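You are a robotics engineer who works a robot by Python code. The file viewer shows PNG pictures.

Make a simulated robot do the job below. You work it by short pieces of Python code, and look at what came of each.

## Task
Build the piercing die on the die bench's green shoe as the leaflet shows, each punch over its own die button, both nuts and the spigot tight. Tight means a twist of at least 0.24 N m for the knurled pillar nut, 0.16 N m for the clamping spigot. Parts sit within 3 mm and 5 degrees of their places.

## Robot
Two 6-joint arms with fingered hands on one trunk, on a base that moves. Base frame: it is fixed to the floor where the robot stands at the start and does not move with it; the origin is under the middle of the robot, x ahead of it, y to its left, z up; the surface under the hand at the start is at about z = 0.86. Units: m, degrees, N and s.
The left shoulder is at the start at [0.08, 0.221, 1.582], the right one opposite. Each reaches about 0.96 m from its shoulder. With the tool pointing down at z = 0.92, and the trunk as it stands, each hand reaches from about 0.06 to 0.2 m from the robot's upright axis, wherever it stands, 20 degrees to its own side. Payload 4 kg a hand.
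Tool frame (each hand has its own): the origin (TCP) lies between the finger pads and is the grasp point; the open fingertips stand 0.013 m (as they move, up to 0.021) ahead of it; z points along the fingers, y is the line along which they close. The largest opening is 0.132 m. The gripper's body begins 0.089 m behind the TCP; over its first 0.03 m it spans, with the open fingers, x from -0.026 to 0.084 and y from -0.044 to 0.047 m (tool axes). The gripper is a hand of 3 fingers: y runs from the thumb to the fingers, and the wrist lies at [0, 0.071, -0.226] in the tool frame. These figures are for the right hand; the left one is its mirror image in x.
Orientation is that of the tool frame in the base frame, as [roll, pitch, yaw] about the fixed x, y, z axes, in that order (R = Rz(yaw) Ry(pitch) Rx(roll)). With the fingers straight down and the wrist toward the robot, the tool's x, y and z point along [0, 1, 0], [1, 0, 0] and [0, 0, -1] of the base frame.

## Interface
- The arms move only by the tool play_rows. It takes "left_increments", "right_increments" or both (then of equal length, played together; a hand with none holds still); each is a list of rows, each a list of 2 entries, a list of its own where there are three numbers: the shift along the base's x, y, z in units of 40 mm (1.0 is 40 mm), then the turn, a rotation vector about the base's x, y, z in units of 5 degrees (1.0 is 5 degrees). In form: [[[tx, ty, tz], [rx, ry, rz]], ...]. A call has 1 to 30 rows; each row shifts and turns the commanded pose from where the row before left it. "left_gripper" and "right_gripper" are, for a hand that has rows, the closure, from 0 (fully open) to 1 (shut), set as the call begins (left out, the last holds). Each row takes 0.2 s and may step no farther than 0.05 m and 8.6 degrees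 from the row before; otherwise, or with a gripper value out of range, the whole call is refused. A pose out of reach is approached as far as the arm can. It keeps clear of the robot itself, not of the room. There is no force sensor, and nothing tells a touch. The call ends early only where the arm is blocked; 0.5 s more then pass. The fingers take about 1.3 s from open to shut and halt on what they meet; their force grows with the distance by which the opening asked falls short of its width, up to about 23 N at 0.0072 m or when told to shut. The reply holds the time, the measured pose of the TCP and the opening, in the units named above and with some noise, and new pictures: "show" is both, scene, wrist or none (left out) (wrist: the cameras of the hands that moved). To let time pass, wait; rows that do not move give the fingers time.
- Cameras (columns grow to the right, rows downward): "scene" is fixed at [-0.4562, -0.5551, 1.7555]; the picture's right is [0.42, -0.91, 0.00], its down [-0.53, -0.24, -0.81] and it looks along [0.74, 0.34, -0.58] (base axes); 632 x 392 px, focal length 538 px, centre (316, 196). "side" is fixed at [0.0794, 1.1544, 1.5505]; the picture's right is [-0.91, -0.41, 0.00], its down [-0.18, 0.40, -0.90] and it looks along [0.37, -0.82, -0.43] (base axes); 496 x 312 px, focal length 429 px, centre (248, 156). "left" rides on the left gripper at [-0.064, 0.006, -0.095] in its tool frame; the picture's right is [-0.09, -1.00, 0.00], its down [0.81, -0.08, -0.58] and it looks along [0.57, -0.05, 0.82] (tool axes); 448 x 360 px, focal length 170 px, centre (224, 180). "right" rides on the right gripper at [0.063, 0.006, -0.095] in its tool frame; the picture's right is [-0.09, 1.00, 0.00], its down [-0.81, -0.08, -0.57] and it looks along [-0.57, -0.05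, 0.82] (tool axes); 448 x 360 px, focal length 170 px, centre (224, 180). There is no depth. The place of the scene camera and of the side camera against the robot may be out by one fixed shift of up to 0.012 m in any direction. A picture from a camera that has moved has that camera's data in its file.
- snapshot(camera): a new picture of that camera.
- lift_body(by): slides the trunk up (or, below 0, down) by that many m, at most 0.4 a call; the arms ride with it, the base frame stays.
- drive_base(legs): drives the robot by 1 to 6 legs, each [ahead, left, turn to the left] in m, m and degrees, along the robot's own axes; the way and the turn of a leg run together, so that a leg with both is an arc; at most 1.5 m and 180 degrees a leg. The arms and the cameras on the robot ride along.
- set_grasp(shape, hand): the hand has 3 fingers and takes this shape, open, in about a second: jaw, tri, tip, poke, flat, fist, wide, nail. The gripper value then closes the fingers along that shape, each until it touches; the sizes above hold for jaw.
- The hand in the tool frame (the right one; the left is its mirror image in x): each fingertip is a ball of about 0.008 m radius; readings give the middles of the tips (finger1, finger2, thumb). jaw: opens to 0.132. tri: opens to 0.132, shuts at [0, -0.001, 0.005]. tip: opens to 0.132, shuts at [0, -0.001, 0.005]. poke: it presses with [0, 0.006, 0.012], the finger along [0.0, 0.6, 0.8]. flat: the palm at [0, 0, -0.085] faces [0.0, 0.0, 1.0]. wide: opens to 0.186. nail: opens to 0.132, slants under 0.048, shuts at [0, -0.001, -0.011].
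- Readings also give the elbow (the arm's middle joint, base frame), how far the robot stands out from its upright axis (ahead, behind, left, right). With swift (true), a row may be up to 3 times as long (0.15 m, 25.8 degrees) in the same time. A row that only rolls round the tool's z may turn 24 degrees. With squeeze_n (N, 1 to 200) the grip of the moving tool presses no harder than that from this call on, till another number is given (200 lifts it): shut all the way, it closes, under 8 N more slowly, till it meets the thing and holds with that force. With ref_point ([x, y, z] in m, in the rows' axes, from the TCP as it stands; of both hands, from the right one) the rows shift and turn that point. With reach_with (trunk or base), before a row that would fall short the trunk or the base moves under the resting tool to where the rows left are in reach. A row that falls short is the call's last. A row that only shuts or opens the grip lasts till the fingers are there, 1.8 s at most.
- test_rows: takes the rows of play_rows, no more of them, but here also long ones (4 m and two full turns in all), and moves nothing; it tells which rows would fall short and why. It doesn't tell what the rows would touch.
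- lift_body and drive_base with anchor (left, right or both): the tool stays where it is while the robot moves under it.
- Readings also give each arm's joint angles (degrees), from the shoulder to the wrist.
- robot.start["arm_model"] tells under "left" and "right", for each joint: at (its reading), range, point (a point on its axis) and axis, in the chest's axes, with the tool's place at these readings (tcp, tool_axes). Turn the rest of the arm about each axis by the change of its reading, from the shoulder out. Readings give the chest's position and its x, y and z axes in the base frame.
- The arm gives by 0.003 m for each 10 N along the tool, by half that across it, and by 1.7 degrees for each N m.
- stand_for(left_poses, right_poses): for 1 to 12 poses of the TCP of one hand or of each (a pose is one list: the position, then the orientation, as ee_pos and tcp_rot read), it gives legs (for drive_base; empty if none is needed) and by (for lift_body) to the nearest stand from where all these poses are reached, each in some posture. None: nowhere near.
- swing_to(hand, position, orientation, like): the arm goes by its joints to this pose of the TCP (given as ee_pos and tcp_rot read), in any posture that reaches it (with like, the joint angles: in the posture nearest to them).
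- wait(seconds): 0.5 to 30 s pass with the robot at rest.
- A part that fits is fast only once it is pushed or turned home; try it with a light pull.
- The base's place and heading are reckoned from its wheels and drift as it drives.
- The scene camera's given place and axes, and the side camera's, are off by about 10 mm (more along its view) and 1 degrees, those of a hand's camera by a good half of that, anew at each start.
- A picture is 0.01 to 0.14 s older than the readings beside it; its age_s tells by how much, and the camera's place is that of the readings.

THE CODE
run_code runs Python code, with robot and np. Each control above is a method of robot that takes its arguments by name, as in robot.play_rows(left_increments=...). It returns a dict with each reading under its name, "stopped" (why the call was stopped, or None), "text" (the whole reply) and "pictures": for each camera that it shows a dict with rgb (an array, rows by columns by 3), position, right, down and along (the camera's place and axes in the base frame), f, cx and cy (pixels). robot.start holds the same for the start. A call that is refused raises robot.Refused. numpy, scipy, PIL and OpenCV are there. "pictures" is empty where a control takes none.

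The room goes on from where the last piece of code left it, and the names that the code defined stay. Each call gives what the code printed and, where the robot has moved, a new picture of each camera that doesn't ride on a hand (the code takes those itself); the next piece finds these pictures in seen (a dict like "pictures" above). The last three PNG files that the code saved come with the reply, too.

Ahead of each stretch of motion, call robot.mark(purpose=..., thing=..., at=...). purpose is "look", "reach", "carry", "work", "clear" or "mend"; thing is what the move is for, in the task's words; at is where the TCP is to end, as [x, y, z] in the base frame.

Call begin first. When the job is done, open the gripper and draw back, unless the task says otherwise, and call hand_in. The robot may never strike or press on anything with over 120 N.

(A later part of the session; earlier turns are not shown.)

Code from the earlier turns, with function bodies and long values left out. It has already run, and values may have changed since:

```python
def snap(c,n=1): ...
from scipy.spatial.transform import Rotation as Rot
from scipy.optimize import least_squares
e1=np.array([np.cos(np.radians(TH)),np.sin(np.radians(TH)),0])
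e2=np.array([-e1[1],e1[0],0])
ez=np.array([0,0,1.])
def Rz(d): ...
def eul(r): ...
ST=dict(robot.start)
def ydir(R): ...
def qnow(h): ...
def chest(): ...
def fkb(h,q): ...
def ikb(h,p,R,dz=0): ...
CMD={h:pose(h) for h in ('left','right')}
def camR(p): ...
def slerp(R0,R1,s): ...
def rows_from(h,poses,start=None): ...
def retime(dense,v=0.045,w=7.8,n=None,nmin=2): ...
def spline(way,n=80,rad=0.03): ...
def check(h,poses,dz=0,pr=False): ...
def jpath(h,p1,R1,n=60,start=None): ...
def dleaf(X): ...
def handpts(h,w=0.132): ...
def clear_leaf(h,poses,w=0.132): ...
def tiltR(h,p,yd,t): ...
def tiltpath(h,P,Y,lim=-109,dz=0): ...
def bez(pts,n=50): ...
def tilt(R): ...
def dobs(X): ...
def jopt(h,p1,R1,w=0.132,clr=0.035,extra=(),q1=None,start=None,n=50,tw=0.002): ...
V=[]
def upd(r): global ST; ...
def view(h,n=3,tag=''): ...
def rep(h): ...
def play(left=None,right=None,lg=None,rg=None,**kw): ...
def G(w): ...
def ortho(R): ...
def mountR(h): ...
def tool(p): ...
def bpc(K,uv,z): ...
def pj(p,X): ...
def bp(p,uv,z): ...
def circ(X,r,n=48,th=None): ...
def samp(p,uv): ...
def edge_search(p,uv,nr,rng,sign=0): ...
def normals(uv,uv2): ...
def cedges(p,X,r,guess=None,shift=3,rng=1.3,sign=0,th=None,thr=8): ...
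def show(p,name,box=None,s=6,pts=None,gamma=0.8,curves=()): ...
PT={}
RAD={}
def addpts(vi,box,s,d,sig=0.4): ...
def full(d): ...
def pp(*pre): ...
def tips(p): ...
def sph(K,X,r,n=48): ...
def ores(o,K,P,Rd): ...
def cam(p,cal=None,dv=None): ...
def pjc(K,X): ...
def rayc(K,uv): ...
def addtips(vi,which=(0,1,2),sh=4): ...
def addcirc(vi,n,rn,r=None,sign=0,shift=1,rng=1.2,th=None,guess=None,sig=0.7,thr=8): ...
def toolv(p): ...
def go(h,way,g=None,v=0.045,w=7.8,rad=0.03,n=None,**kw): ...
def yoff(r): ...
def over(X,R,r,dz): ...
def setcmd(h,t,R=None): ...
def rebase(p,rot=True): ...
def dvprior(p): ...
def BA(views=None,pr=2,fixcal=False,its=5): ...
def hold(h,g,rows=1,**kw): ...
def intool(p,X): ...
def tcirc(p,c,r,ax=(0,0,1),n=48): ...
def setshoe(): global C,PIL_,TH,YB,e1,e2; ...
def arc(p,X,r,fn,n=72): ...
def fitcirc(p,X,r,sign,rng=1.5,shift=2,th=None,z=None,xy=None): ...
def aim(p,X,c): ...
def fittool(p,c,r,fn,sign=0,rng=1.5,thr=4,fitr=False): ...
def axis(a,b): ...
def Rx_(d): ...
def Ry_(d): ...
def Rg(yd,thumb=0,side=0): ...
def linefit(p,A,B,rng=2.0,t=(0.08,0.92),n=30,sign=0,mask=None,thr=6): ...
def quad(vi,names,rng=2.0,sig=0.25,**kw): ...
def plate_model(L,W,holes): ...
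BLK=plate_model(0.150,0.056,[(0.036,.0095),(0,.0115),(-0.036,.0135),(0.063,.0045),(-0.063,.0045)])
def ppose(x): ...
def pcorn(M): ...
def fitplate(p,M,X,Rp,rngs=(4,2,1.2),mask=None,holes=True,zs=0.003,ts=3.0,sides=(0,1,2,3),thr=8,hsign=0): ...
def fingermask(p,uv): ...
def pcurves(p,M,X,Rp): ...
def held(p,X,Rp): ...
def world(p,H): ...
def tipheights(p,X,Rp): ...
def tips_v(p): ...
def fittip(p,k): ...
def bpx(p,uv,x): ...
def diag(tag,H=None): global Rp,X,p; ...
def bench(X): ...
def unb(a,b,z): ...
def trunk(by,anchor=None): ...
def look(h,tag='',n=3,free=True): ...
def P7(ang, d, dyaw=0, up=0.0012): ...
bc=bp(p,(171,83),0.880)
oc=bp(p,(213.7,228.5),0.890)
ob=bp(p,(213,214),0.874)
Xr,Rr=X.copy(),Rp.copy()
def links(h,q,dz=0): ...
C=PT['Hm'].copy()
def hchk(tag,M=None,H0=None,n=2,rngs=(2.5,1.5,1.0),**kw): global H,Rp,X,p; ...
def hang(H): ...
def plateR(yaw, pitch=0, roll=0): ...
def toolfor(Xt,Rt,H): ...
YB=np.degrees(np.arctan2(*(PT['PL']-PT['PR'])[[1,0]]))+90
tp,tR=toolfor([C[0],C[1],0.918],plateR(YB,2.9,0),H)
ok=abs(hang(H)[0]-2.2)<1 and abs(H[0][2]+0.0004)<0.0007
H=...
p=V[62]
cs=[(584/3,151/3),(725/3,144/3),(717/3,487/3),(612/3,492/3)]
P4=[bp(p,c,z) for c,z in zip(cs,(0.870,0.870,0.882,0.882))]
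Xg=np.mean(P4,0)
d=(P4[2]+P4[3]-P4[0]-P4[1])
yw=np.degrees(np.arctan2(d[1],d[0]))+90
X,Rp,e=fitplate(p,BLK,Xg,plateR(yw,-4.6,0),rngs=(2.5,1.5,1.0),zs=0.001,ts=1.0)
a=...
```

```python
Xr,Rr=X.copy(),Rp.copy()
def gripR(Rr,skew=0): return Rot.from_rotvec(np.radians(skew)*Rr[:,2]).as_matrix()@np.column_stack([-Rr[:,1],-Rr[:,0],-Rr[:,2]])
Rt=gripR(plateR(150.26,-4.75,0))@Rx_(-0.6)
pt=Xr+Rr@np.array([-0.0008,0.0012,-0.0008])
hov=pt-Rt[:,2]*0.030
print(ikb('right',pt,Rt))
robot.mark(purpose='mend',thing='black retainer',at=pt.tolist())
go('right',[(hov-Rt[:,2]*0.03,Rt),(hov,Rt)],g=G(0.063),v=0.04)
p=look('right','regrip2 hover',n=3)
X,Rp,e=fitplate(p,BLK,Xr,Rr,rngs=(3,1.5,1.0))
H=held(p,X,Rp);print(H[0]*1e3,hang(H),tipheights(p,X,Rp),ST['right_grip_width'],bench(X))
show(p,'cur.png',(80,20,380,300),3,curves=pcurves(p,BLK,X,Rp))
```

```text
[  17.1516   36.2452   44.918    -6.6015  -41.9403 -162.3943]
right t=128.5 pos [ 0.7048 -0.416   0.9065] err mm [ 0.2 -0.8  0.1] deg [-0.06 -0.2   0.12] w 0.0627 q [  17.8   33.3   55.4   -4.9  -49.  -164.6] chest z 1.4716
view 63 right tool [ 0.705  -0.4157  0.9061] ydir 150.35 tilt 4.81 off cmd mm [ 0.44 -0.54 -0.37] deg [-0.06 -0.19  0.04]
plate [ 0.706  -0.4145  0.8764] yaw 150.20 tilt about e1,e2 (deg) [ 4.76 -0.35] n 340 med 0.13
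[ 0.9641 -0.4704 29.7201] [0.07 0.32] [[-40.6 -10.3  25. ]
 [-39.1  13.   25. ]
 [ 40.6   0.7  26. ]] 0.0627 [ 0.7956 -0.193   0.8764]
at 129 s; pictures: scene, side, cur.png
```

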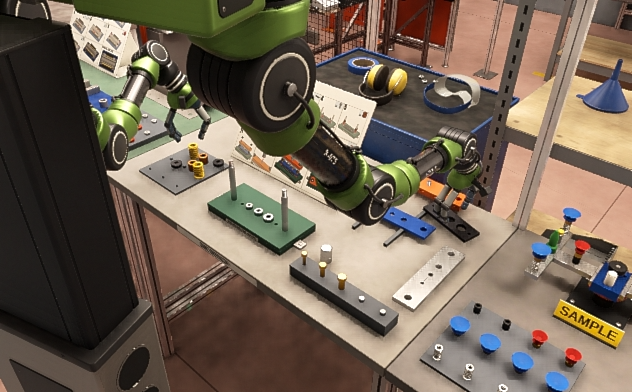

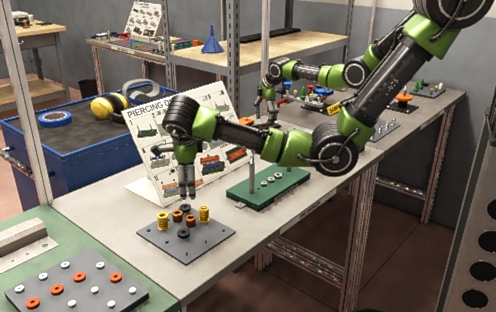

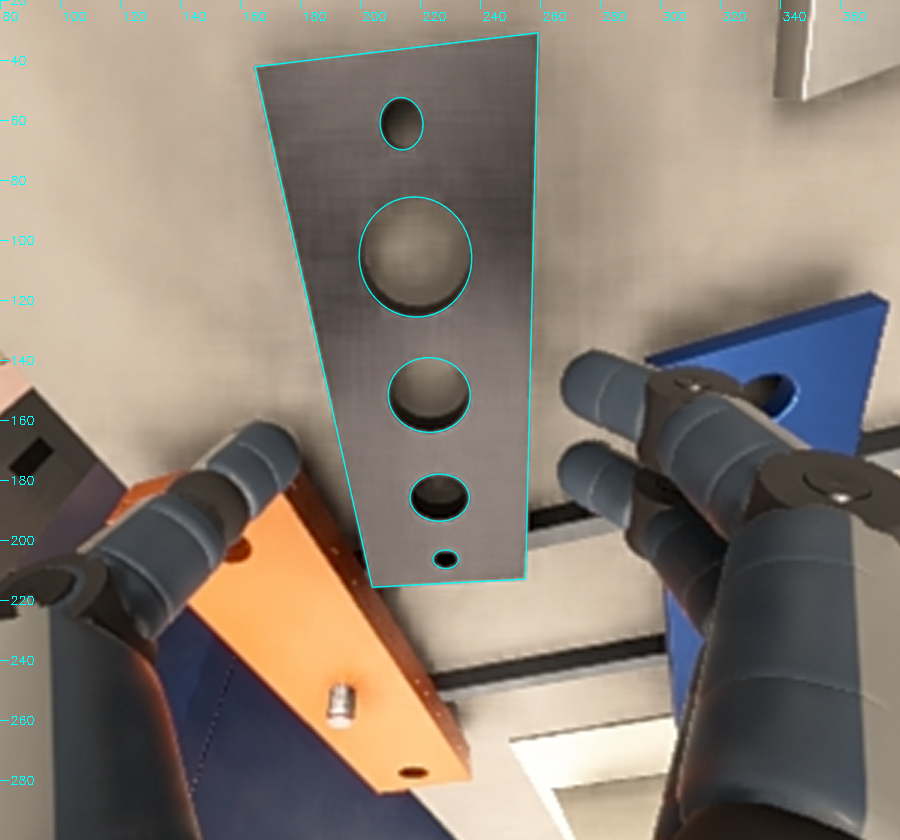

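```python
c0,R0=CMD['right']
pt=c0+R0@np.array([-0.0005,-0.0003,0.0310])
go('right',[(pt,R0)],v=0.014)
p=look('right','regrip2 down',free=False,n=2)
X,Rp,e=fitplate(p,BLK,X,Rp,rngs=(2.5,1.5,1.0))
th=tipheights(p,X,Rp);H=held(p,X,Rp);print(H[0]*1e3,hang(H),th,ST['right_grip_width'],bench(X))
if -6.8<th[:,2].mean()<-4 and abs(H[0][0]-0.0015)<0.0015:
    hold('right',1.0,squeeze_n=200)
    hchk('closed2');print(hang(H),ST['right_fingertips'])
    c0,R0=CMD['right']
    robot.mark(purpose='carry',thing='black retainer',at=[float(C[0]),float(C[1]),0.899])
    play(right=[(c0+[0,0,d],R0) for d in(0.002,0.006,0.015,0.022,0.025)])
    hchk('lifted2');print(hang(H),ST['right_fingertips'])
show(p,'cur.png',(80,0,380,280),3,curves=pcurves(p,BLK,X,Rp))
```

```text
right t=129.8 pos [ 0.7053 -0.413   0.8757] err mm [-0.8 -0.5  0.1] deg [ 0.03 -0.25  0.22] w 0.0627 q [  17.5   34.6   48.1   -5.8  -43.  -163.4] chest z 1.4716
view 64 right tool [ 0.705  -0.4129  0.876 ] ydir 150.44 tilt 4.91 off cmd mm [-1.12 -0.41  0.45] deg [ 0.03 -0.23  0.13]
plate [ 0.7049 -0.4148  0.8762] yaw 150.24 tilt about e1,e2 (deg) [ 4.82 -0.06] n 337 med 0.14
[ 1.6841 -0.8723 -0.3649] [0.17 0.6 ] [[-40.8  -9.6  -5.3]
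 [-39.4  13.7  -5.2]
 [ 40.4   1.5  -3.8]] 0.0627 [ 0.7946 -0.1936  0.8762]
right t=131.1 pos [ 0.7042 -0.4119  0.8763] err mm [-1.9  0.6  0.7] deg [ 0.03 -0.25  0.22] w 0.051 q [  17.5   34.6   47.9   -5.8  -42.9 -163.4] chest z 1.4715
view 65 right tool [ 0.7051 -0.4124  0.8761] ydir 150.45 tilt 4.88 off cmd mm [-1.02  0.09  0.55] deg [ 0.01 -0.21  0.14]
plate [ 0.7045 -0.4139  0.877 ] yaw 150.28 tilt about e1,e2 (deg) [ 4.95 -0.99] n 302 med 0.13
  in tool [ 1.44 -0.27 -1.03] tips [[-34.6, -10.1, -5.9], [-33.4, 13.1, -6.3], [32.0, 1.2, -3.7]] 0.051
[-0.19 -0.29] [[0.0114, 0.0343, 0.0051], [-0.0118, 0.0331, 0.0054], [0.0003, -0.0323, 0.0025]]
right t=132.6 pos [ 0.7055 -0.413   0.8996] err mm [-0.6 -0.5 -1. ] deg [-0.01 -0.11  0.13] w 0.051 q [  17.4   33.3   54.4   -5.4  -48.  -163.9] chest z 1.4719
view 66 right tool [ 0.7052 -0.4123  0.8994] ydir 150.41 tilt 4.82 off cmd mm [-0.88  0.23 -1.17] deg [-0.04 -0.16  0.1 ]
plate [ 0.7047 -0.4136  0.8999] yaw 150.23 tilt about e1,e2 (deg) [ 4.15 -0.81] n 305 med 0.13
  in tool [ 1.33 -0.25 -0.66] tips [[-34.5, -10.1, -5.7], [-33.4, 13.1, -5.8], [32.0, 1.1, -3.3]] 0.051
[ 0.57 -0.31] [[0.0114, 0.0343, 0.0051], [-0.0118, 0.0331, 0.0054], [0.0003, -0.0323, 0.0025]]
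at 133 s; pictures: scene, side, cur.png
```

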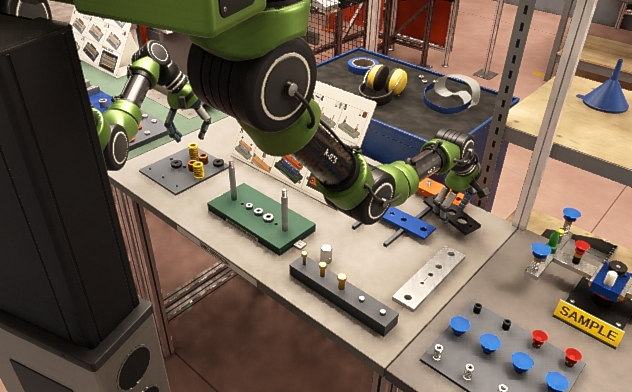

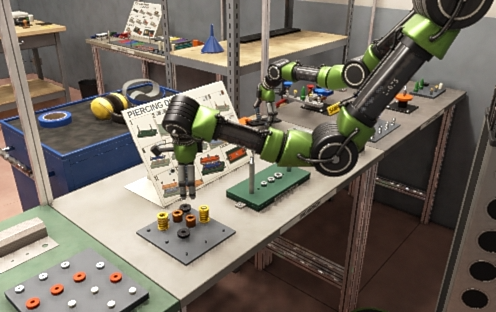

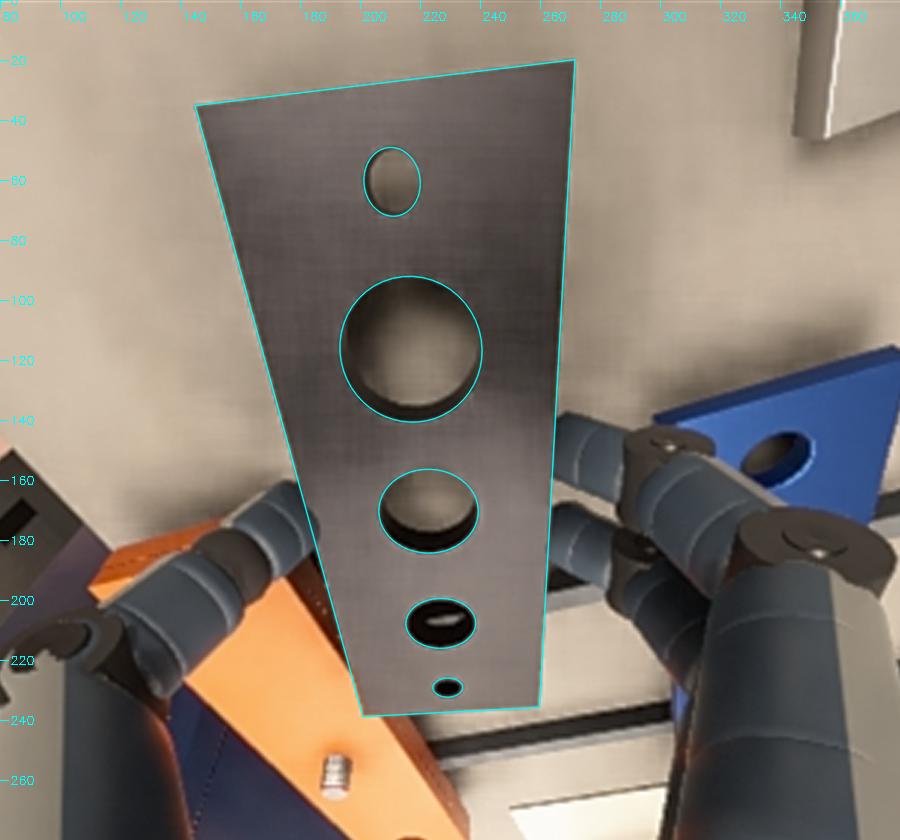

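```python
Rpl=plateR(YB,0.3,0)
tp,tR=toolfor([C[0],C[1],0.918],Rpl,H)
c0,R0=CMD['right'];bC=bench(tp)
way=[(unb(0.755,-0.165,0.932),slerp(R0,tR,0.2)),(unb(0.568,-0.02,0.935),slerp(R0,tR,0.8)),(unb(0.565,bC[1],0.930),tR),(tp,tR)]
dense=spline([CMD['right']]+way,rad=0.06)
ps=retime(dense,v=0.042)
# clearance of the plate's outline to the pillars
def pclear(ps,H,M):
    m=9
    for t,R in ps:
        Xw=t+R@H[0];Rw=R@H[1]
        for n in('PL','PR'):
            a=(np.r_[PT[n][:2],Xw[2]]-Xw)@Rw;m=min(m,np.hypot(max(abs(a[0])-M['W']/2,0),max(abs(a[1])-M['L']/2,0))-0.008)
    return m
print(len(ps),check('right',ps),clear_leaf('right',dense,w=0.11),pclear(dense,H,BLK))
if check('right',ps)>1 and clear_leaf('right',dense,w=0.11)>0.01 and pclear(dense,H,BLK)>0.009:
    play(right=ps)
    p=look('right','ret hover',n=3);Xp,Rpp=world(p,H)
    X,Rp,e=fitplate(p,BLK,Xp,Rpp,rngs=(2.5,1.5,1.0));H=held(p,X,Rp);print(H[0]*1e3,hang(H),tipheights(p,X,Rp),ST['right_grip_width'])
    show(p,'cur.png',(0,0,448,360),3,curves=pcurves(p,BLK,X,Rp)+[pj(p,circ(PT[n],r)) for n,r in(('Bs',.009),('Bm',.011),('Bl',.013),('PL',.006),('DL',.0042),('DR',.0042))])
```

```text
16 7.8709960851035135 0.02682142955564267 0.011612685395648144
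right t=136.9 pos [0.4961 0.0398 0.9184] err mm [-0.8  0.4  1.1] deg [-0.08 -0.4  -0.07] w 0.0509 q [ -39.     9.7   92.6  -32.7  -78.7 -124.5] chest z 1.4721
view 67 right tool [0.4965 0.04   0.9181] ydir 163.23 tilt 0.31 off cmd mm [-0.4   0.59  0.73] deg [-0.07 -0.35 -0.14]
plate [0.4965 0.0389 0.9182] yaw 163.17 tilt about e1,e2 (deg) [-0.43 -0.61] n 301 med 0.14
[ 1.133  -0.3002 -0.1422] [ 0.74 -0.56] [[-34.6 -10.2  -5. ]
 [-33.5  13.   -5. ]
 [ 32.    0.9  -2.9]] 0.0509
at 137 s; pictures: scene, side, cur.png
```

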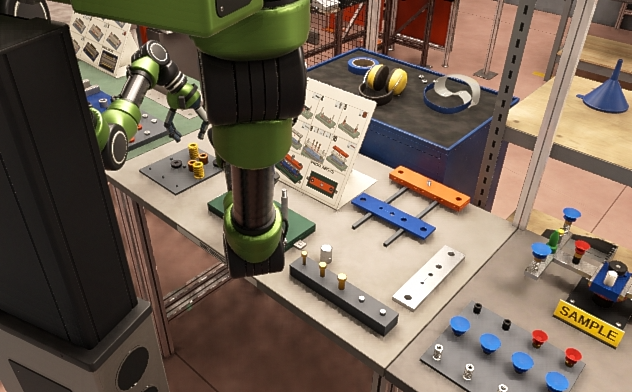

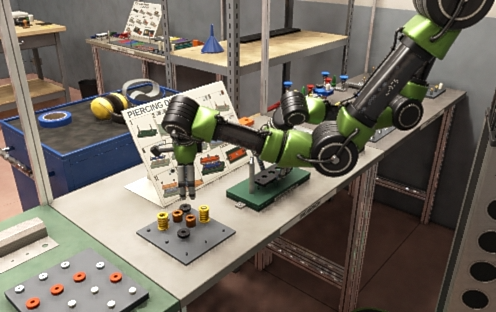

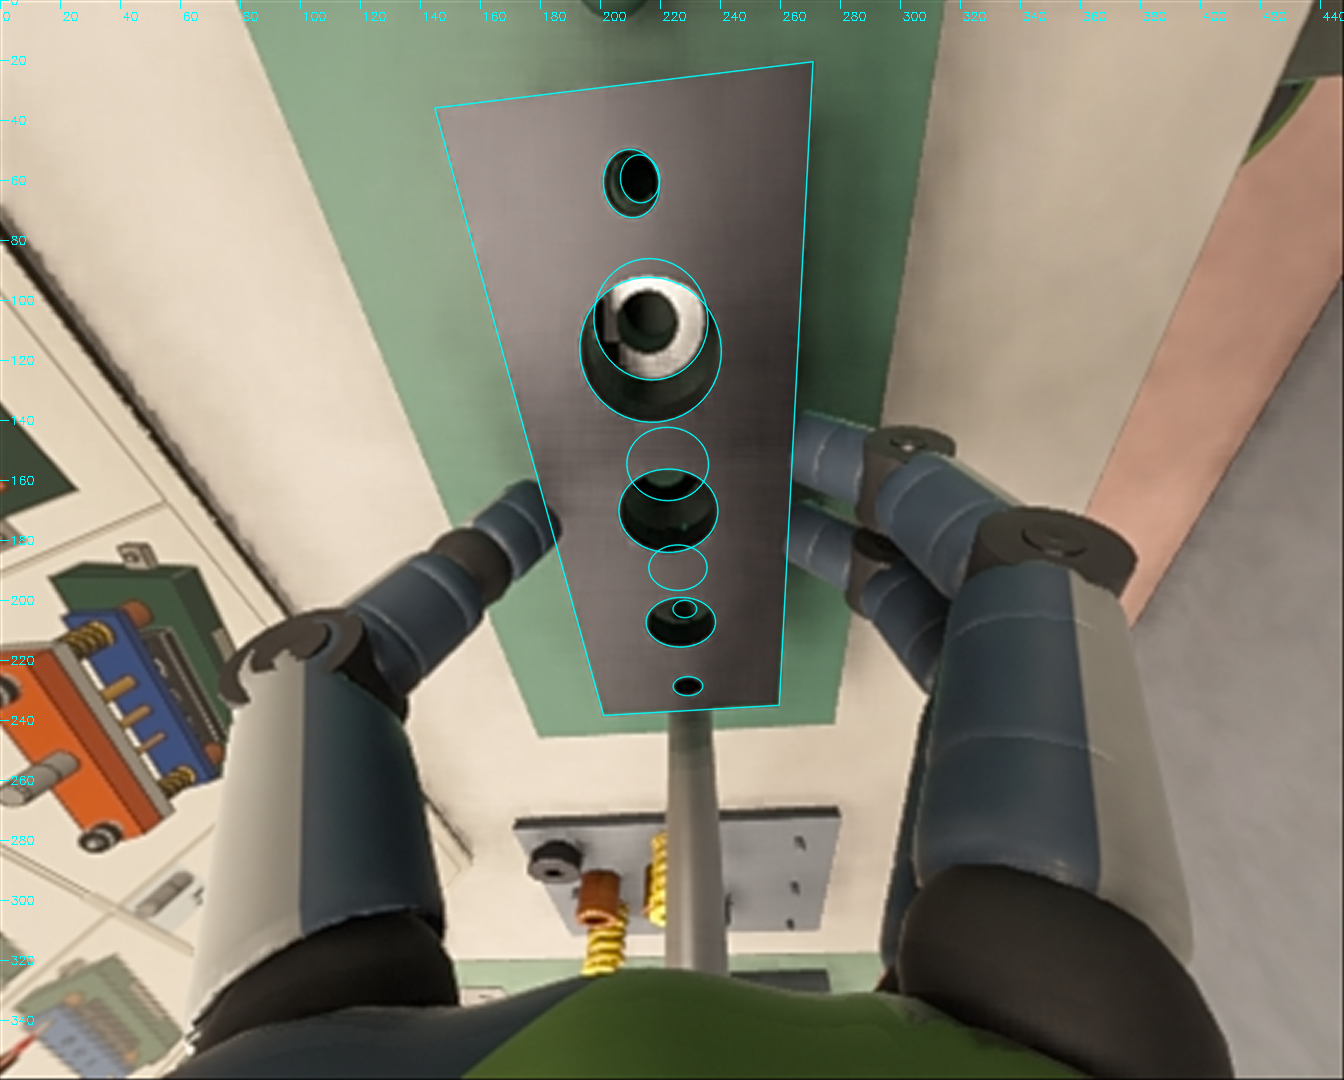

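```python
pp('sh')
```

```text
shFL     [0.6024 0.1468 0.8846] +- [0.5 0.4 0.8] bench [0.5344 0.3145] {}
shFR     [ 0.5249 -0.1102  0.8845] +- [0.5 0.6 0.8] bench [0.5343 0.0461] {}
shNL     [0.4787 0.1841 0.8845] +- [0.4 0.5 0.8] bench [0.4052 0.3145] {}
shNR     [ 0.4012 -0.0728  0.8845] +- [0.6 0.6 0.8] bench [0.4051 0.0461] {}
at 137 s; pictures: none, as the robot has not moved
```

```python
def fline(a,b,s0=0.03,s1=0.97,step=0.003):
    a,b=np.array(a),np.array(b);n=max(4,int(np.linalg.norm(b-a)*(s1-s0)/step));s=np.linspace(s0,s1,n)[:,None]
    return a+(b-a)*s,np.tile((b-a)/np.linalg.norm(b-a),(n,1))
def fcirc(X,r,n=32,th=None):
    th=np.linspace(0,2*np.pi,n,endpoint=False) if th is None else np.radians(th)
    return np.array(X)+r*np.c_[np.cos(th),np.sin(th),0*th],np.c_[-np.sin(th),np.cos(th),0*th]
def fcyl(p,X,r,z0,z1,step=0.003):
    o=cam(p)[0];d=np.r_[X[:2]-o[:2],0];D=np.linalg.norm(d);d/=D;n=np.cross(ez,d);a=r/D
    out=[]
    for s in(1,-1):
        P=np.r_[X[:2],0]+r*(s*n*np.sqrt(1-a*a)-d*a);out.append(fline(P+[0,0,z0],P+[0,0,z1],0,1,step))
    return out
def occl(p,P,M,Xw,Rw,T,mg=0.0008):
    """points hidden by a plate of thickness T"""
    o=(cam(p)[0]-Xw)@Rw;L=(P-Xw)@Rw;hid=np.zeros(len(P),bool)
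    for z in(0,-T):
        s=(z-o[2])/(L[:,2]-o[2]);A=o+(L-o)*s[:,None]
        ins=(abs(A[:,0])<M['W']/2+mg)&(abs(A[:,1])<M['L']/2+mg)&(s<1)&(s>0)
        for y,r in M['holes']:ins&=np.hypot(A[:,0],A[:,1]-y)>r-mg
        hid|=ins
    return hid
def fitview(p,feats,hide=None,rngs=(3,1.5,1.0),st=0.002,sr=0.25,thr=8,pr=True,fm=True):
    P=np.concatenate([f[0] for f in feats]);T=np.concatenate([f[1] for f in feats]);ID=np.concatenate([[i]*len(f[0]) for i,f in enumerate(feats)])
    mu=dvprior(p);x=p['dv'].copy();sg=np.r_[[st]*3,[np.radians(sr)]*3]
    for rng in rngs:
        K=cam(p,dv=x);fr=((P-K[0])@K[1])[:,2]>0.01
        uv=pjc(K,P);nr=normals(uv,pjc(K,P+1e-4*T));uv=np.where(fr[:,None],uv,-50)
        e,m,ok=edge_search(p,np.clip(uv,-60,500),nr,rng);ok&=(m>thr)&fr
        if fm:ok&=~fingermask(p,uv)
        if hide is not None:ok&=~hide(P,uv)
        wt=np.array([min(1,np.sqrt(14/max(1,(ok&(ID==i)).sum()))) for i in ID])[ok]
        res=lambda y:np.sum((pjc(cam(p,dv=y),P[ok])-e[ok])*nr[ok],1)
        w=np.ones(ok.sum())
        for it in range(4):
            s=least_squares(lambda y:np.r_[res(y)*wt*w/0.45,(y-mu)/sg],x,x_scale=sg);x=s.x;w=1/np.sqrt(1+(res(x)/(0.3*max(1,rng/1.3)))**2)
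    p['dv']=x;r=res(x);sd=np.sqrt(np.diag(np.linalg.inv(s.jac.T@s.jac)))
    if pr:
        t,R=toolv(p)
        print('fitview d mm',np.round((x-mu)[:3]*1e3,2),'+-',np.round(sd[:3]*1e3,2),'deg',np.round(np.degrees(x-mu)[3:],2),'| per feat (n,mean,med):',[(int((ID[ok]==i).sum()),round(float(r[ID[ok]==i].mean()),2),round(float(np.median(abs(r[ID[ok]==i]))),2)) for i in range(len(feats)) if (ID[ok]==i).any()])
    return e[ok]
def shoef(): return [fline(PT[a],PT[b]) for a,b in(('shFL','shFR'),('shNL','shNR'),('shFL','shNL'),('shFR','shNR'))]
p=V[67]
F=shoef()+[fcirc(PT['Bl'],RAD['Bl:i']),fcirc(PT['Bl'],0.0128,th=np.linspace(60,230,20))]+fcyl(p,PT['PL'],0.008,0.89,0.975)
e=fitview(p,F,hide=lambda P,uv:occl(p,P,BLK,X,Rp,0.008))
Xp,Rpp=world(p,H);X,Rp,e2_=fitplate(p,BLK,Xp,Rpp,rngs=(1.5,1.0));H=held(p,X,Rp)
print('plate - C (bench) mm',(bench(X)-bench(C))*1e3,'yaw target',YB)
show(p,'cur.png',(100,0,340,330),3,curves=[pj(p,f[0]) for f in F[:3]+F[4:]])
show(p,'cur2.png',(180,40,260,190),7,curves=[pj(p,f[0]) for f in F[4:6]]+[pj(p,circ(PT['DR'],0.004))],gamma=0.5)
```

```text
fitview d mm [-0.55  0.78 -1.02] +- [0.25 0.19 0.18] deg [-0.04 -0.01  0.02] | per feat (n,mean,med): [(55, 0.01, 0.12), (40, 0.02, 0.12), (34, 0.01, 0.13), (32, 0.41, 0.49), (12, -0.08, 0.12), (21, 0.23, 0.26), (21, -0.2, 0.36)]
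plate [0.4959 0.0396 0.9171] yaw 163.19 tilt about e1,e2 (deg) [-0.46 -0.61] n 301 med 0.14
plate - C (bench) mm [-1.2401  1.1774 32.5967] yaw target 163.21546088029874
at 137 s; pictures: cur.png, cur2.png
```

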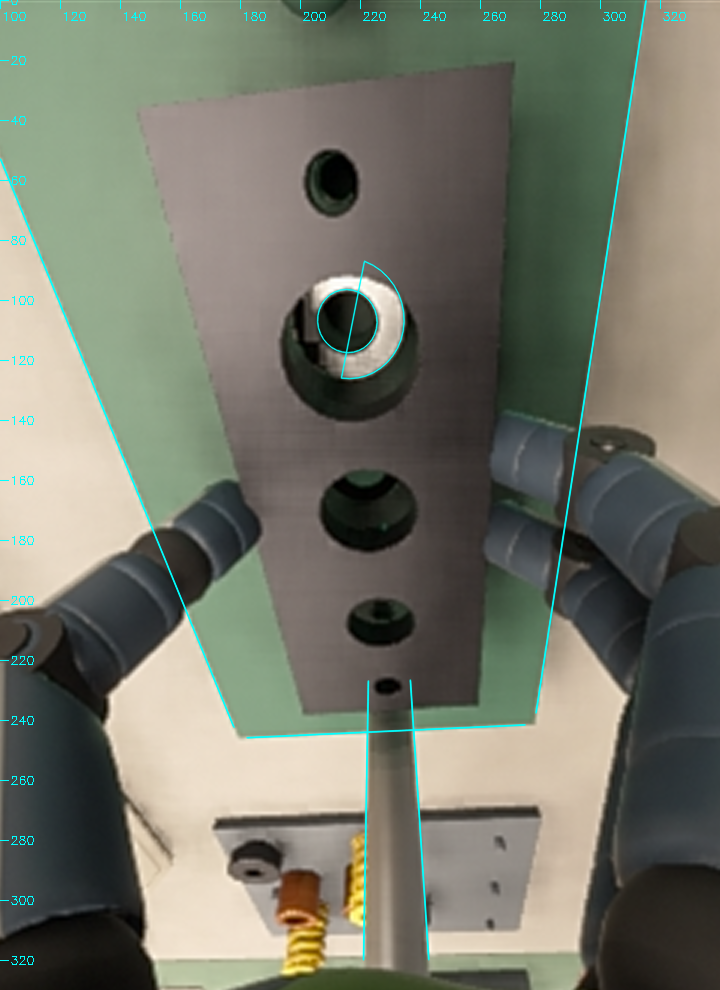

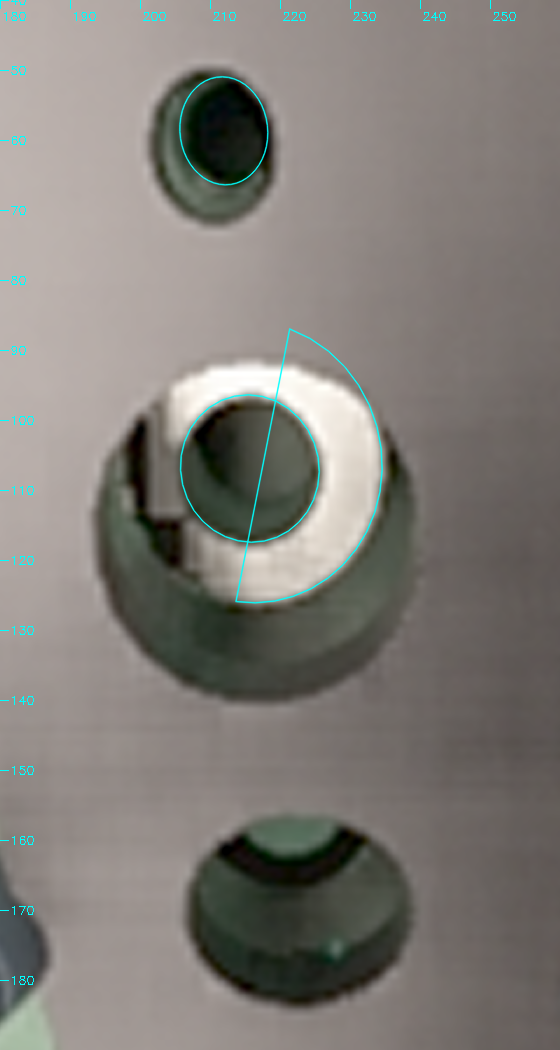

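```python
def plate_on_shoe(tag,M,T,extra=(),n=3,**kw):
    global p,X,Rp,H
    p=look('right',tag,n=n);Xp,Rpp=world(p,H)
    X,Rp,e=fitplate(p,M,Xp,Rpp,rngs=(2.5,1.5,1.0),**kw);H=held(p,X,Rp)
    fitview(p,shoef()+list(extra),hide=lambda P,uv:occl(p,P,M,X,Rp,T))
    X,Rp=world(p,H)
    yaw=np.degrees(np.arctan2(Rp[1,1],Rp[0,1]))+90
    print('H',np.round(H[0]*1e3,2),hang(H),'| plate-C mm',np.round((bench(X)-bench(C))*1e3,2),'z %.4f'%X[2],'dyaw %.2f'%(yaw-YB),'left end up %.2f far side up %.2f'%(np.degrees(np.arcsin(Rp[2,1])),np.degrees(np.arcsin(Rp[2,0]))),'w',ST['right_grip_width'])
    return yaw-YB
c0,R0=CMD['right']
d=np.r_[C[:2]-X[:2],0.9055-X[2]]
play(right=[(c0+d*[1,1,s],R0) if s>0.3 else (c0+d*[0.6,0.6,s],R0) for s in(0.25,0.7,1.0)])
FB=[fcirc(PT['Bl'],0.0065),fcirc(PT['Bm'],0.0052),fcirc(PT['Bl'],0.0128,th=np.linspace(60,230,20))]
dy=plate_on_shoe('ret low',BLK,0.008,FB)
show(p,'cur2.png',(180,40,260,230),5,curves=[pj(p,f[0]) for f in FB[:2]]+[pj(p,circ(PT['DR'],0.004))],gamma=0.5)
```

```text
right t=137.9 pos [0.4957 0.038  0.9059] err mm [-2.   0.   0.2] deg [-0.08 -0.4  -0.07] w 0.0509 q [ -38.7    9.5   91.   -32.8  -77.  -123.8] chest z 1.4721
view 68 right tool [0.497  0.0384 0.9063] ydir 163.25 tilt 0.32 off cmd mm [-0.75  0.43  0.57] deg [-0.06 -0.38 -0.12]
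plate [0.497  0.0372 0.9062] yaw 163.18 tilt about e1,e2 (deg) [-0.24 -0.5 ] n 304 med 0.13
fitview d mm [ 0.06  0.56 -0.61] +- [0.29 0.17 0.16] deg [-0.07 -0.13 -0.04] | per feat (n,mean,med): [(56, 0.06, 0.12), (39, 0.03, 0.11), (34, -0.01, 0.15), (18, 0.43, 0.37), (31, 0.26, 0.3), (8, -0.06, 0.09)]
H [ 1.15 -0.29  0.02] [ 0.55 -0.43] | plate-C mm [ 0.62 -0.29 21.07] z 0.9056 dyaw -0.08 left end up -0.27 far side up 0.64 w 0.0509
at 138 s; pictures: scene, side, cur2.png
```

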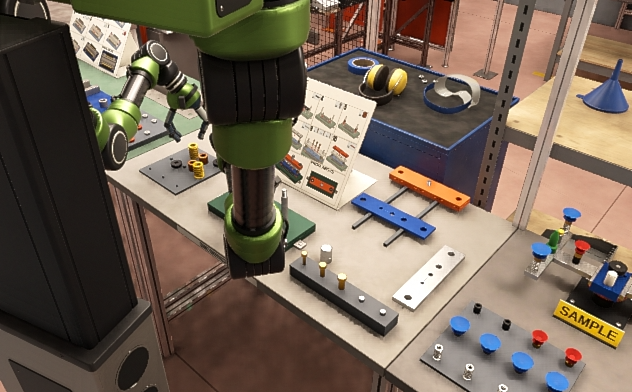

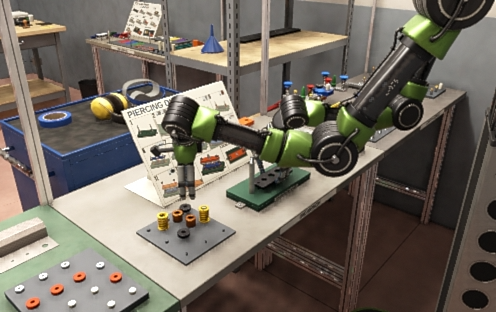

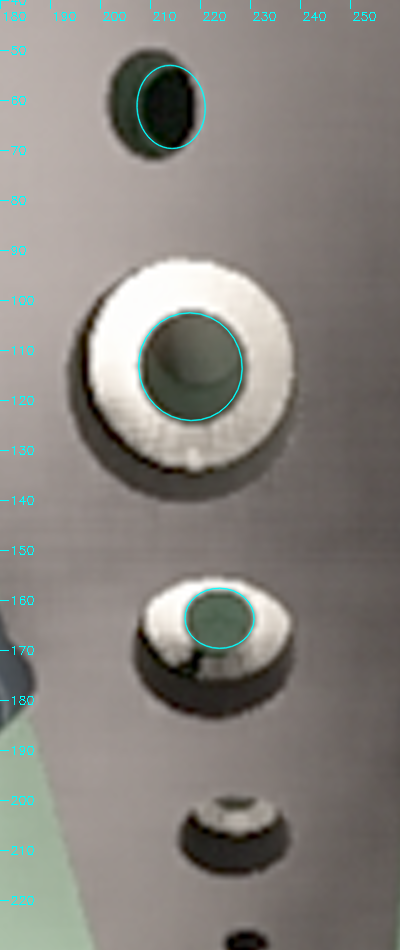

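```python
c0,R0=CMD['right']
d=np.r_[C[:2]-X[:2],0.8986-X[2]]
play(right=[(c0+d*[1,1,s],R0) for s in(0.15,0.45,0.8,1.0)])
dy=plate_on_shoe('ret in',BLK,0.008,FB)
show(p,'cur2.png',(180,40,260,230),5,curves=[pj(p,f[0]) for f in FB[:2]]+[pj(p,circ(PT['DR'],0.004))],gamma=0.5)
```

```text
right t=139.0 pos [0.4969 0.0395 0.8995] err mm [-0.3  1.1  0.8] deg [-0.08 -0.4  -0.07] w 0.0507 q [ -38.8    9.5   89.8  -33.   -76.1 -123. ] chest z 1.4722
view 69 right tool [0.4971 0.0396 0.8991] ydir 163.27 tilt 0.29 off cmd mm [-0.19  1.17  0.39] deg [-0.08 -0.35 -0.1 ]
plate [0.4973 0.0384 0.8989] yaw 163.19 tilt about e1,e2 (deg) [-0.75 -0.05] n 289 med 0.14
fitview d mm [-0.04  0.19 -0.43] +- [0.25 0.14 0.15] deg [-0.04  0.06 -0.05] | per feat (n,mean,med): [(55, 0.01, 0.02), (40, -0.05, 0.13), (34, 0.01, 0.13), (19, 0.42, 0.56), (32, 0.23, 0.24), (12, 0.08, 0.18)]
H [ 1.1  -0.57  0.19] [ 1.04 -0.  ] | plate-C mm [ 0.29  0.49 13.84] z 0.8984 dyaw -0.08 left end up -0.80 far side up 0.00 w 0.0507
at 139 s; pictures: scene, side, cur2.png
```

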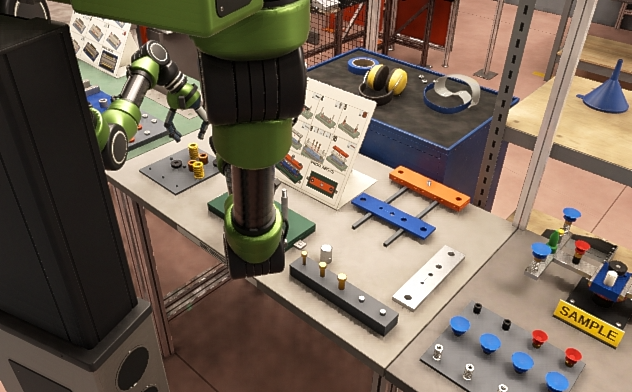

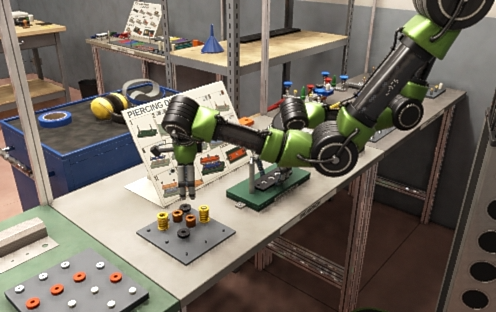

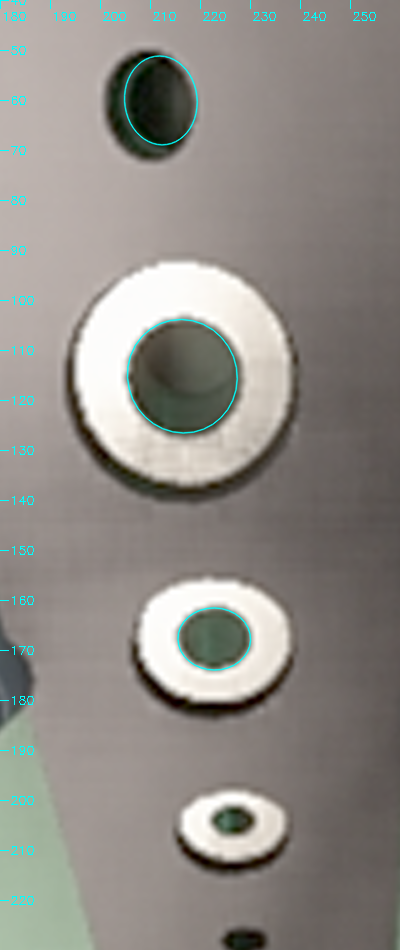

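```python
robot.mark(purpose='clear',thing='black retainer',at=CMD['right'][0].tolist())
hold('right',G(0.066))
H=held(p,np.r_[C[:2],0.8925],plateR(YB))
dy=plate_on_shoe('ret released',BLK,0.008,FB)
show(p,'cur.png',(100,0,340,300),3,curves=pcurves(p,BLK,X,Rp))
a=snap('scene',4);show(a,'sc.png',(270,225,420,345),8)
```

```text
right t=140.7 pos [0.4969 0.04   0.8993] err mm [-0.3  1.6  0.6] deg [-0.06 -0.3  -0.07] w 0.0671 q [ -38.8    9.6   89.6  -32.9  -76.1 -123. ] chest z 1.4714
view 70 right tool [0.4971 0.0401 0.8989] ydir 163.27 tilt 0.30 off cmd mm [-0.17  1.64  0.19] deg [-0.05 -0.27 -0.1 ]
plate [0.4983 0.0381 0.8944] yaw 163.24 tilt about e1,e2 (deg) [0.51 0.37] n 299 med 0.20
fitview d mm [-0.92  0.51 -0.59] +- [0.24 0.15 0.16] deg [-0.11 -0.26 -0.07] | per feat (n,mean,med): [(57, 0.06, 0.11), (43, 0.11, 0.13), (34, 0.02, 0.16), (17, 0.34, 0.4), (32, 0.19, 0.2), (20, -0.16, 0.29)]
H [ 1.56 -1.72  4.5 ] [-0.21  0.33] | plate-C mm [0.98 0.59 9.23] z 0.8938 dyaw -0.04 left end up 0.48 far side up -0.09 w 0.0671
at 141 s; pictures: scene, side, cur.png, sc.png
```

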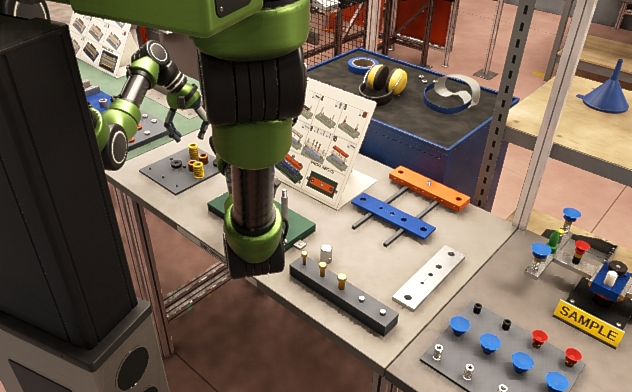

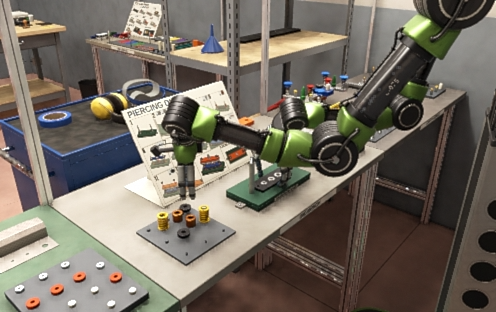

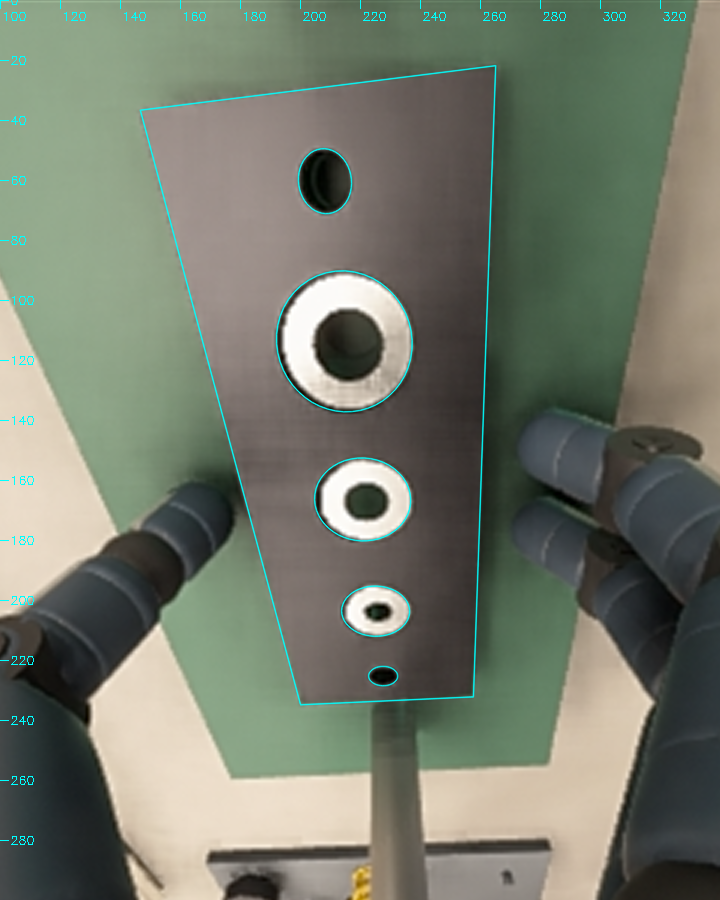

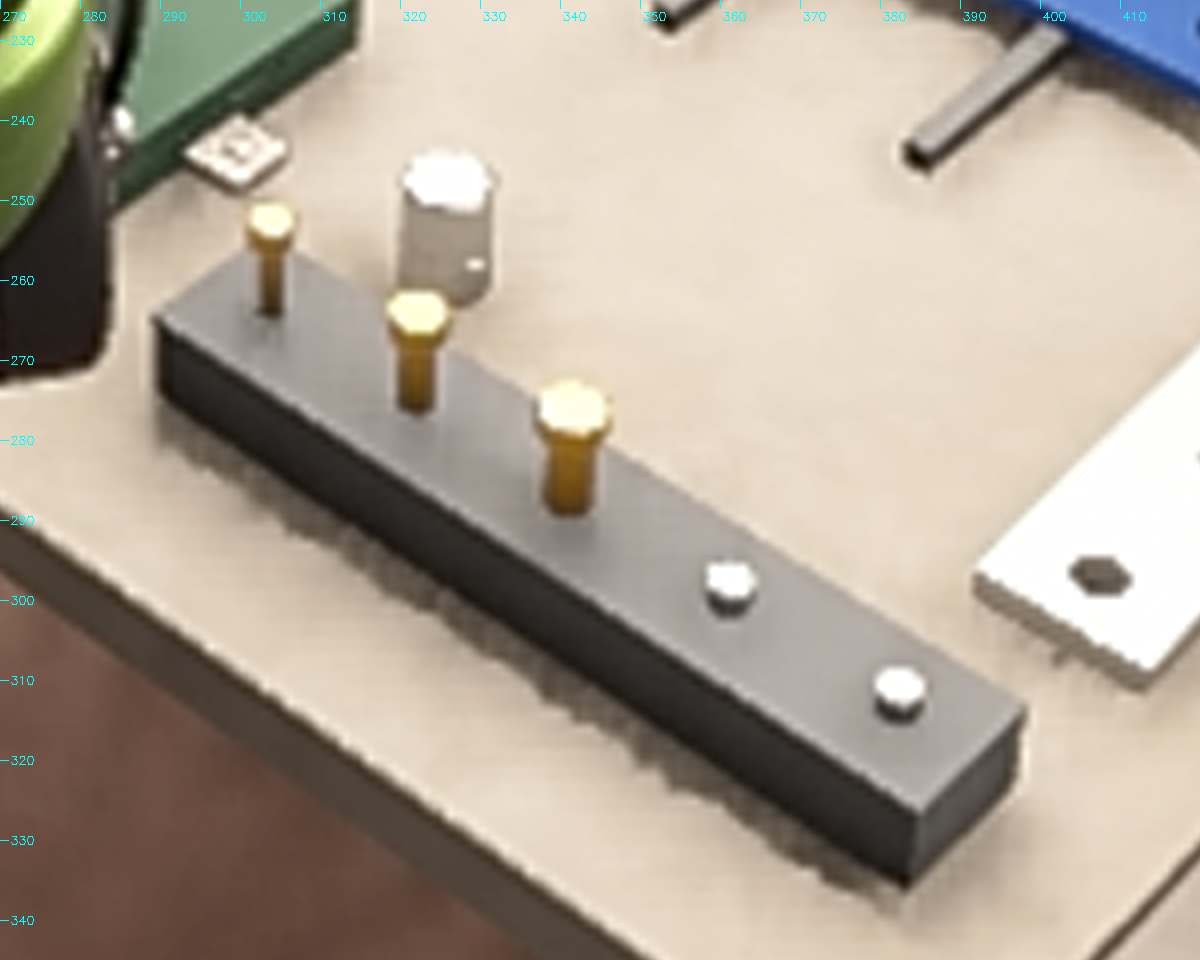

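```python
for i,v in enumerate(V):
    s=v['st'];h=v['h']
    print(i,h,v.get('tag'),s[h+'_shape'],s[h+'_grip_width'],s[h+'_fingertips'] if s[h+'_shape']!='jaw' or s[h+'_grip_width']<0.03 else '',np.round(s[h+'_ee_pos'],3))
p=V[70]
show(p,'cur2.png',(190,42,230,80),20,curves=[pj(p,circ(PT['DR'],0.004)),pj(p,circ(X+Rp@[0,-0.063,0],0.0045)),pj(p,circ(X+Rp@[0,-0.063,-0.009],0.0045))],gamma=0.4)
```

```text
0 left start jaw 0.1321  [0.688 0.444 1.131]
1 right start jaw 0.1318  [ 0.68  -0.063  1.128]
2 left  jaw 0.0898  [0.633 0.448 1.089]
3 right  jaw 0.0904  [ 0.665 -0.193  1.095]
4 left  jaw 0.0387  [0.555 0.439 1.063]
5 right  jaw 0.0802  [ 0.595 -0.383  1.113]
6 left over bs jaw 0.0363  [0.562 0.443 0.928]
7 left at bs jaw 0.0363  [0.562 0.441 0.889]
8 left grip bs jaw 0.0095 [[-0.0115, 0.0124, 0.0047], [0.0124, 0.0108, 0.0052], [-0.0007, -0.0128, 0.0045]] [0.562 0.441 0.889]
9 left above shoe jaw 0.0095 [[-0.0115, 0.0124, 0.0047], [0.0124, 0.0108, 0.0052], [-0.0005, -0.0121, 0.003]] [0.51  0.076 1.044]
10 left over Hs jaw 0.0089 [[-0.0115, 0.0124, 0.0047], [0.0124, 0.0108, 0.0052], [-0.0001, -0.0123, 0.0036]] [0.507 0.07  0.921]
11 left in Hs jaw 0.0089 [[-0.0115, 0.0124, 0.0047], [0.0124, 0.0108, 0.0052], [-0.0001, -0.0123, 0.0036]] [0.506 0.07  0.899]
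12 left released bs jaw 0.0329  [0.506 0.071 0.898]
13 left over bm jaw 0.0403  [0.546 0.406 0.92 ]
14 left grip bm jaw 0.0148 [[-0.0117, 0.015, 0.0048], [0.012, 0.014, 0.005], [-0.0004, -0.0155, 0.0027]] [0.543 0.403 0.888]
15 left over Hm jaw 0.015 [[-0.0117, 0.015, 0.0048], [0.012, 0.014, 0.005], [-0.0004, -0.0155, 0.0027]] [0.498 0.033 0.922]
16 left in Hm jaw 0.015 [[-0.0117, 0.015, 0.0048], [0.012, 0.014, 0.005], [-0.0004, -0.0155, 0.0027]] [0.497 0.037 0.901]
17 left released bm jaw 0.0368  [0.496 0.037 0.901]
18 left over bl jaw 0.0431  [0.536 0.339 0.92 ]
19 left grip bl jaw 0.0194 [[-0.012, 0.0171, 0.0049], [0.0119, 0.0162, 0.0055], [-0.0002, -0.017, 0.0022]] [0.537 0.338 0.889]
20 left over Hl jaw 0.0188 [[-0.012, 0.0171, 0.0049], [0.0119, 0.0162, 0.0055], [-0.0002, -0.017, 0.0022]] [0.486 0.002 0.92 ]
21 left in Hl jaw 0.0188 [[-0.012, 0.0171, 0.0049], [0.0119, 0.0162, 0.0055], [-0.0002, -0.017, 0.0022]] [0.486 0.003 0.9  ]
22 left released bl jaw 0.036  [0.486 0.003 0.899]
23 right above blk jaw 0.0778  [ 0.693 -0.446  1.035]
24 right over blk jaw 0.0778  [ 0.693 -0.446  0.929]
25 left over sp2 jaw 0.0453  [0.617 0.328 0.981]
26 right at blk jaw 0.0688  [ 0.692 -0.446  0.876]
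27 right grip blk jaw 0.0517  [ 0.692 -0.447  0.875]
28 right lift blk jaw 0.0 [[0.0123, 0.0059, 0.0046], [-0.0124, 0.0095, 0.0053], [-0.0001, -0.0082, 0.004]] [ 0.692 -0.447  0.909]
29 right nail nail 0.0669 [[0.0125, 0.0386, 0.0019], [-0.0124, 0.039, 0.0037], [0.0, -0.0383, 0.0009]] [ 0.692 -0.447  0.909]
30 right light grip nail 0.0002 [[0.0121, 0.0052, -0.0106], [-0.0119, 0.0055, -0.011], [0.0001, -0.004, -0.0132]] [ 0.691 -0.448  0.873]
31 right light grip jaw 0.053  [ 0.692 -0.448  0.874]
32 right pressed jaw 0.053  [ 0.693 -0.449  0.873]
33 right pressed+sq jaw 0.0524  [ 0.693 -0.449  0.875]
34 right pressed2 jaw 0.0524  [ 0.694 -0.449  0.873]
35 right lifted jaw 0.0257 [[0.0121, 0.0197, 0.0054], [-0.0114, 0.0218, 0.005], [0.0, -0.0184, 0.0037]] [ 0.69  -0.448  0.885]
36 right after slip jaw 0.0257 [[0.0121, 0.0197, 0.0054], [-0.0114, 0.0218, 0.005], [0.0, -0.0184, 0.0037]] [ 0.69  -0.448  0.885]
37 right grip3 jaw 0.052  [ 0.695 -0.45   0.874]
38 right step jaw 0.0518  [ 0.693 -0.449  0.874]
39 right step jaw 0.0518  [ 0.691 -0.448  0.874]
40 right step jaw 0.0459  [ 0.695 -0.448  0.88 ]
41 right step jaw 0.045  [ 0.694 -0.448  0.88 ]
42 right down jaw 0.0674  [ 0.691 -0.448  0.881]
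43 right grip4 jaw 0.0531  [ 0.695 -0.449  0.874]
44 right step jaw 0.0527  [ 0.694 -0.449  0.875]
45 right step jaw 0.0519  [ 0.693 -0.448  0.877]
46 right step jaw 0.0512  [ 0.691 -0.448  0.877]
47 right wait jaw 0.0448  [ 0.692 -0.448  0.881]
48 right wait jaw 0.0433  [ 0.691 -0.448  0.881]
49 right lengthwise jaw 0.1077  [ 0.7   -0.426  0.914]
50 right in hole jaw 0.1077  [ 0.702 -0.425  0.873]
51 right thumbhole closed jaw 0.0943  [ 0.702 -0.425  0.873]
52 right again jaw 0.0943  [ 0.702 -0.425  0.873]
53 right tilted jaw 0.0939  [ 0.704 -0.416  0.883]
54 right on rail jaw 0.0939  [ 0.711 -0.391  0.883]
55 right regrip hover jaw 0.0618  [ 0.698 -0.419  0.897]
56 right regrip down jaw 0.0618  [ 0.698 -0.417  0.876]
57 right regrip closed jaw 0.0518  [ 0.699 -0.417  0.876]
58 right lifted jaw 0.0514  [ 0.7   -0.416  0.893]
59 right lifted2 jaw 0.0514  [ 0.7   -0.416  0.893]
60 right lifted3 jaw 0.0514  [ 0.7   -0.416  0.893]
61 right up jaw 0.039  [ 0.699 -0.415  1.024]
62 right after drop jaw 0.039  [ 0.699 -0.415  1.024]
63 right regrip2 hover jaw 0.0627  [ 0.705 -0.416  0.906]
64 right regrip2 down jaw 0.0627  [ 0.705 -0.413  0.876]
65 right closed2 jaw 0.051  [ 0.704 -0.412  0.876]
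66 right lifted2 jaw 0.051  [ 0.706 -0.413  0.9  ]
67 right ret hover jaw 0.0509  [0.496 0.04  0.918]
68 right ret low jaw 0.0509  [0.496 0.038 0.906]
69 right ret in jaw 0.0507  [0.497 0.04  0.9  ]
70 right ret released jaw 0.0671  [0.497 0.04  0.899]
at 141 s; pictures: cur2.png
```

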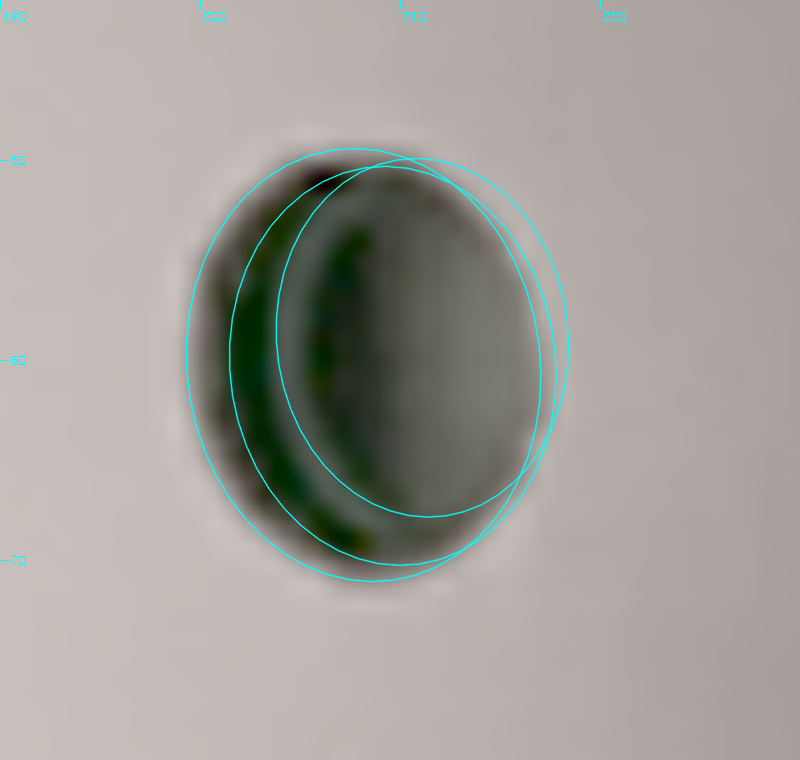

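```python
show(V[29],'a.png',(90,100,390,320),3,gamma=0.6)
show(V[30],'b.png',(130,110,350,300),4,gamma=0.6)
show(V[28],'c.png',(130,110,350,300),4,gamma=0.6)
```

```text
at 141 s; pictures: a.png, b.png, c.png
```

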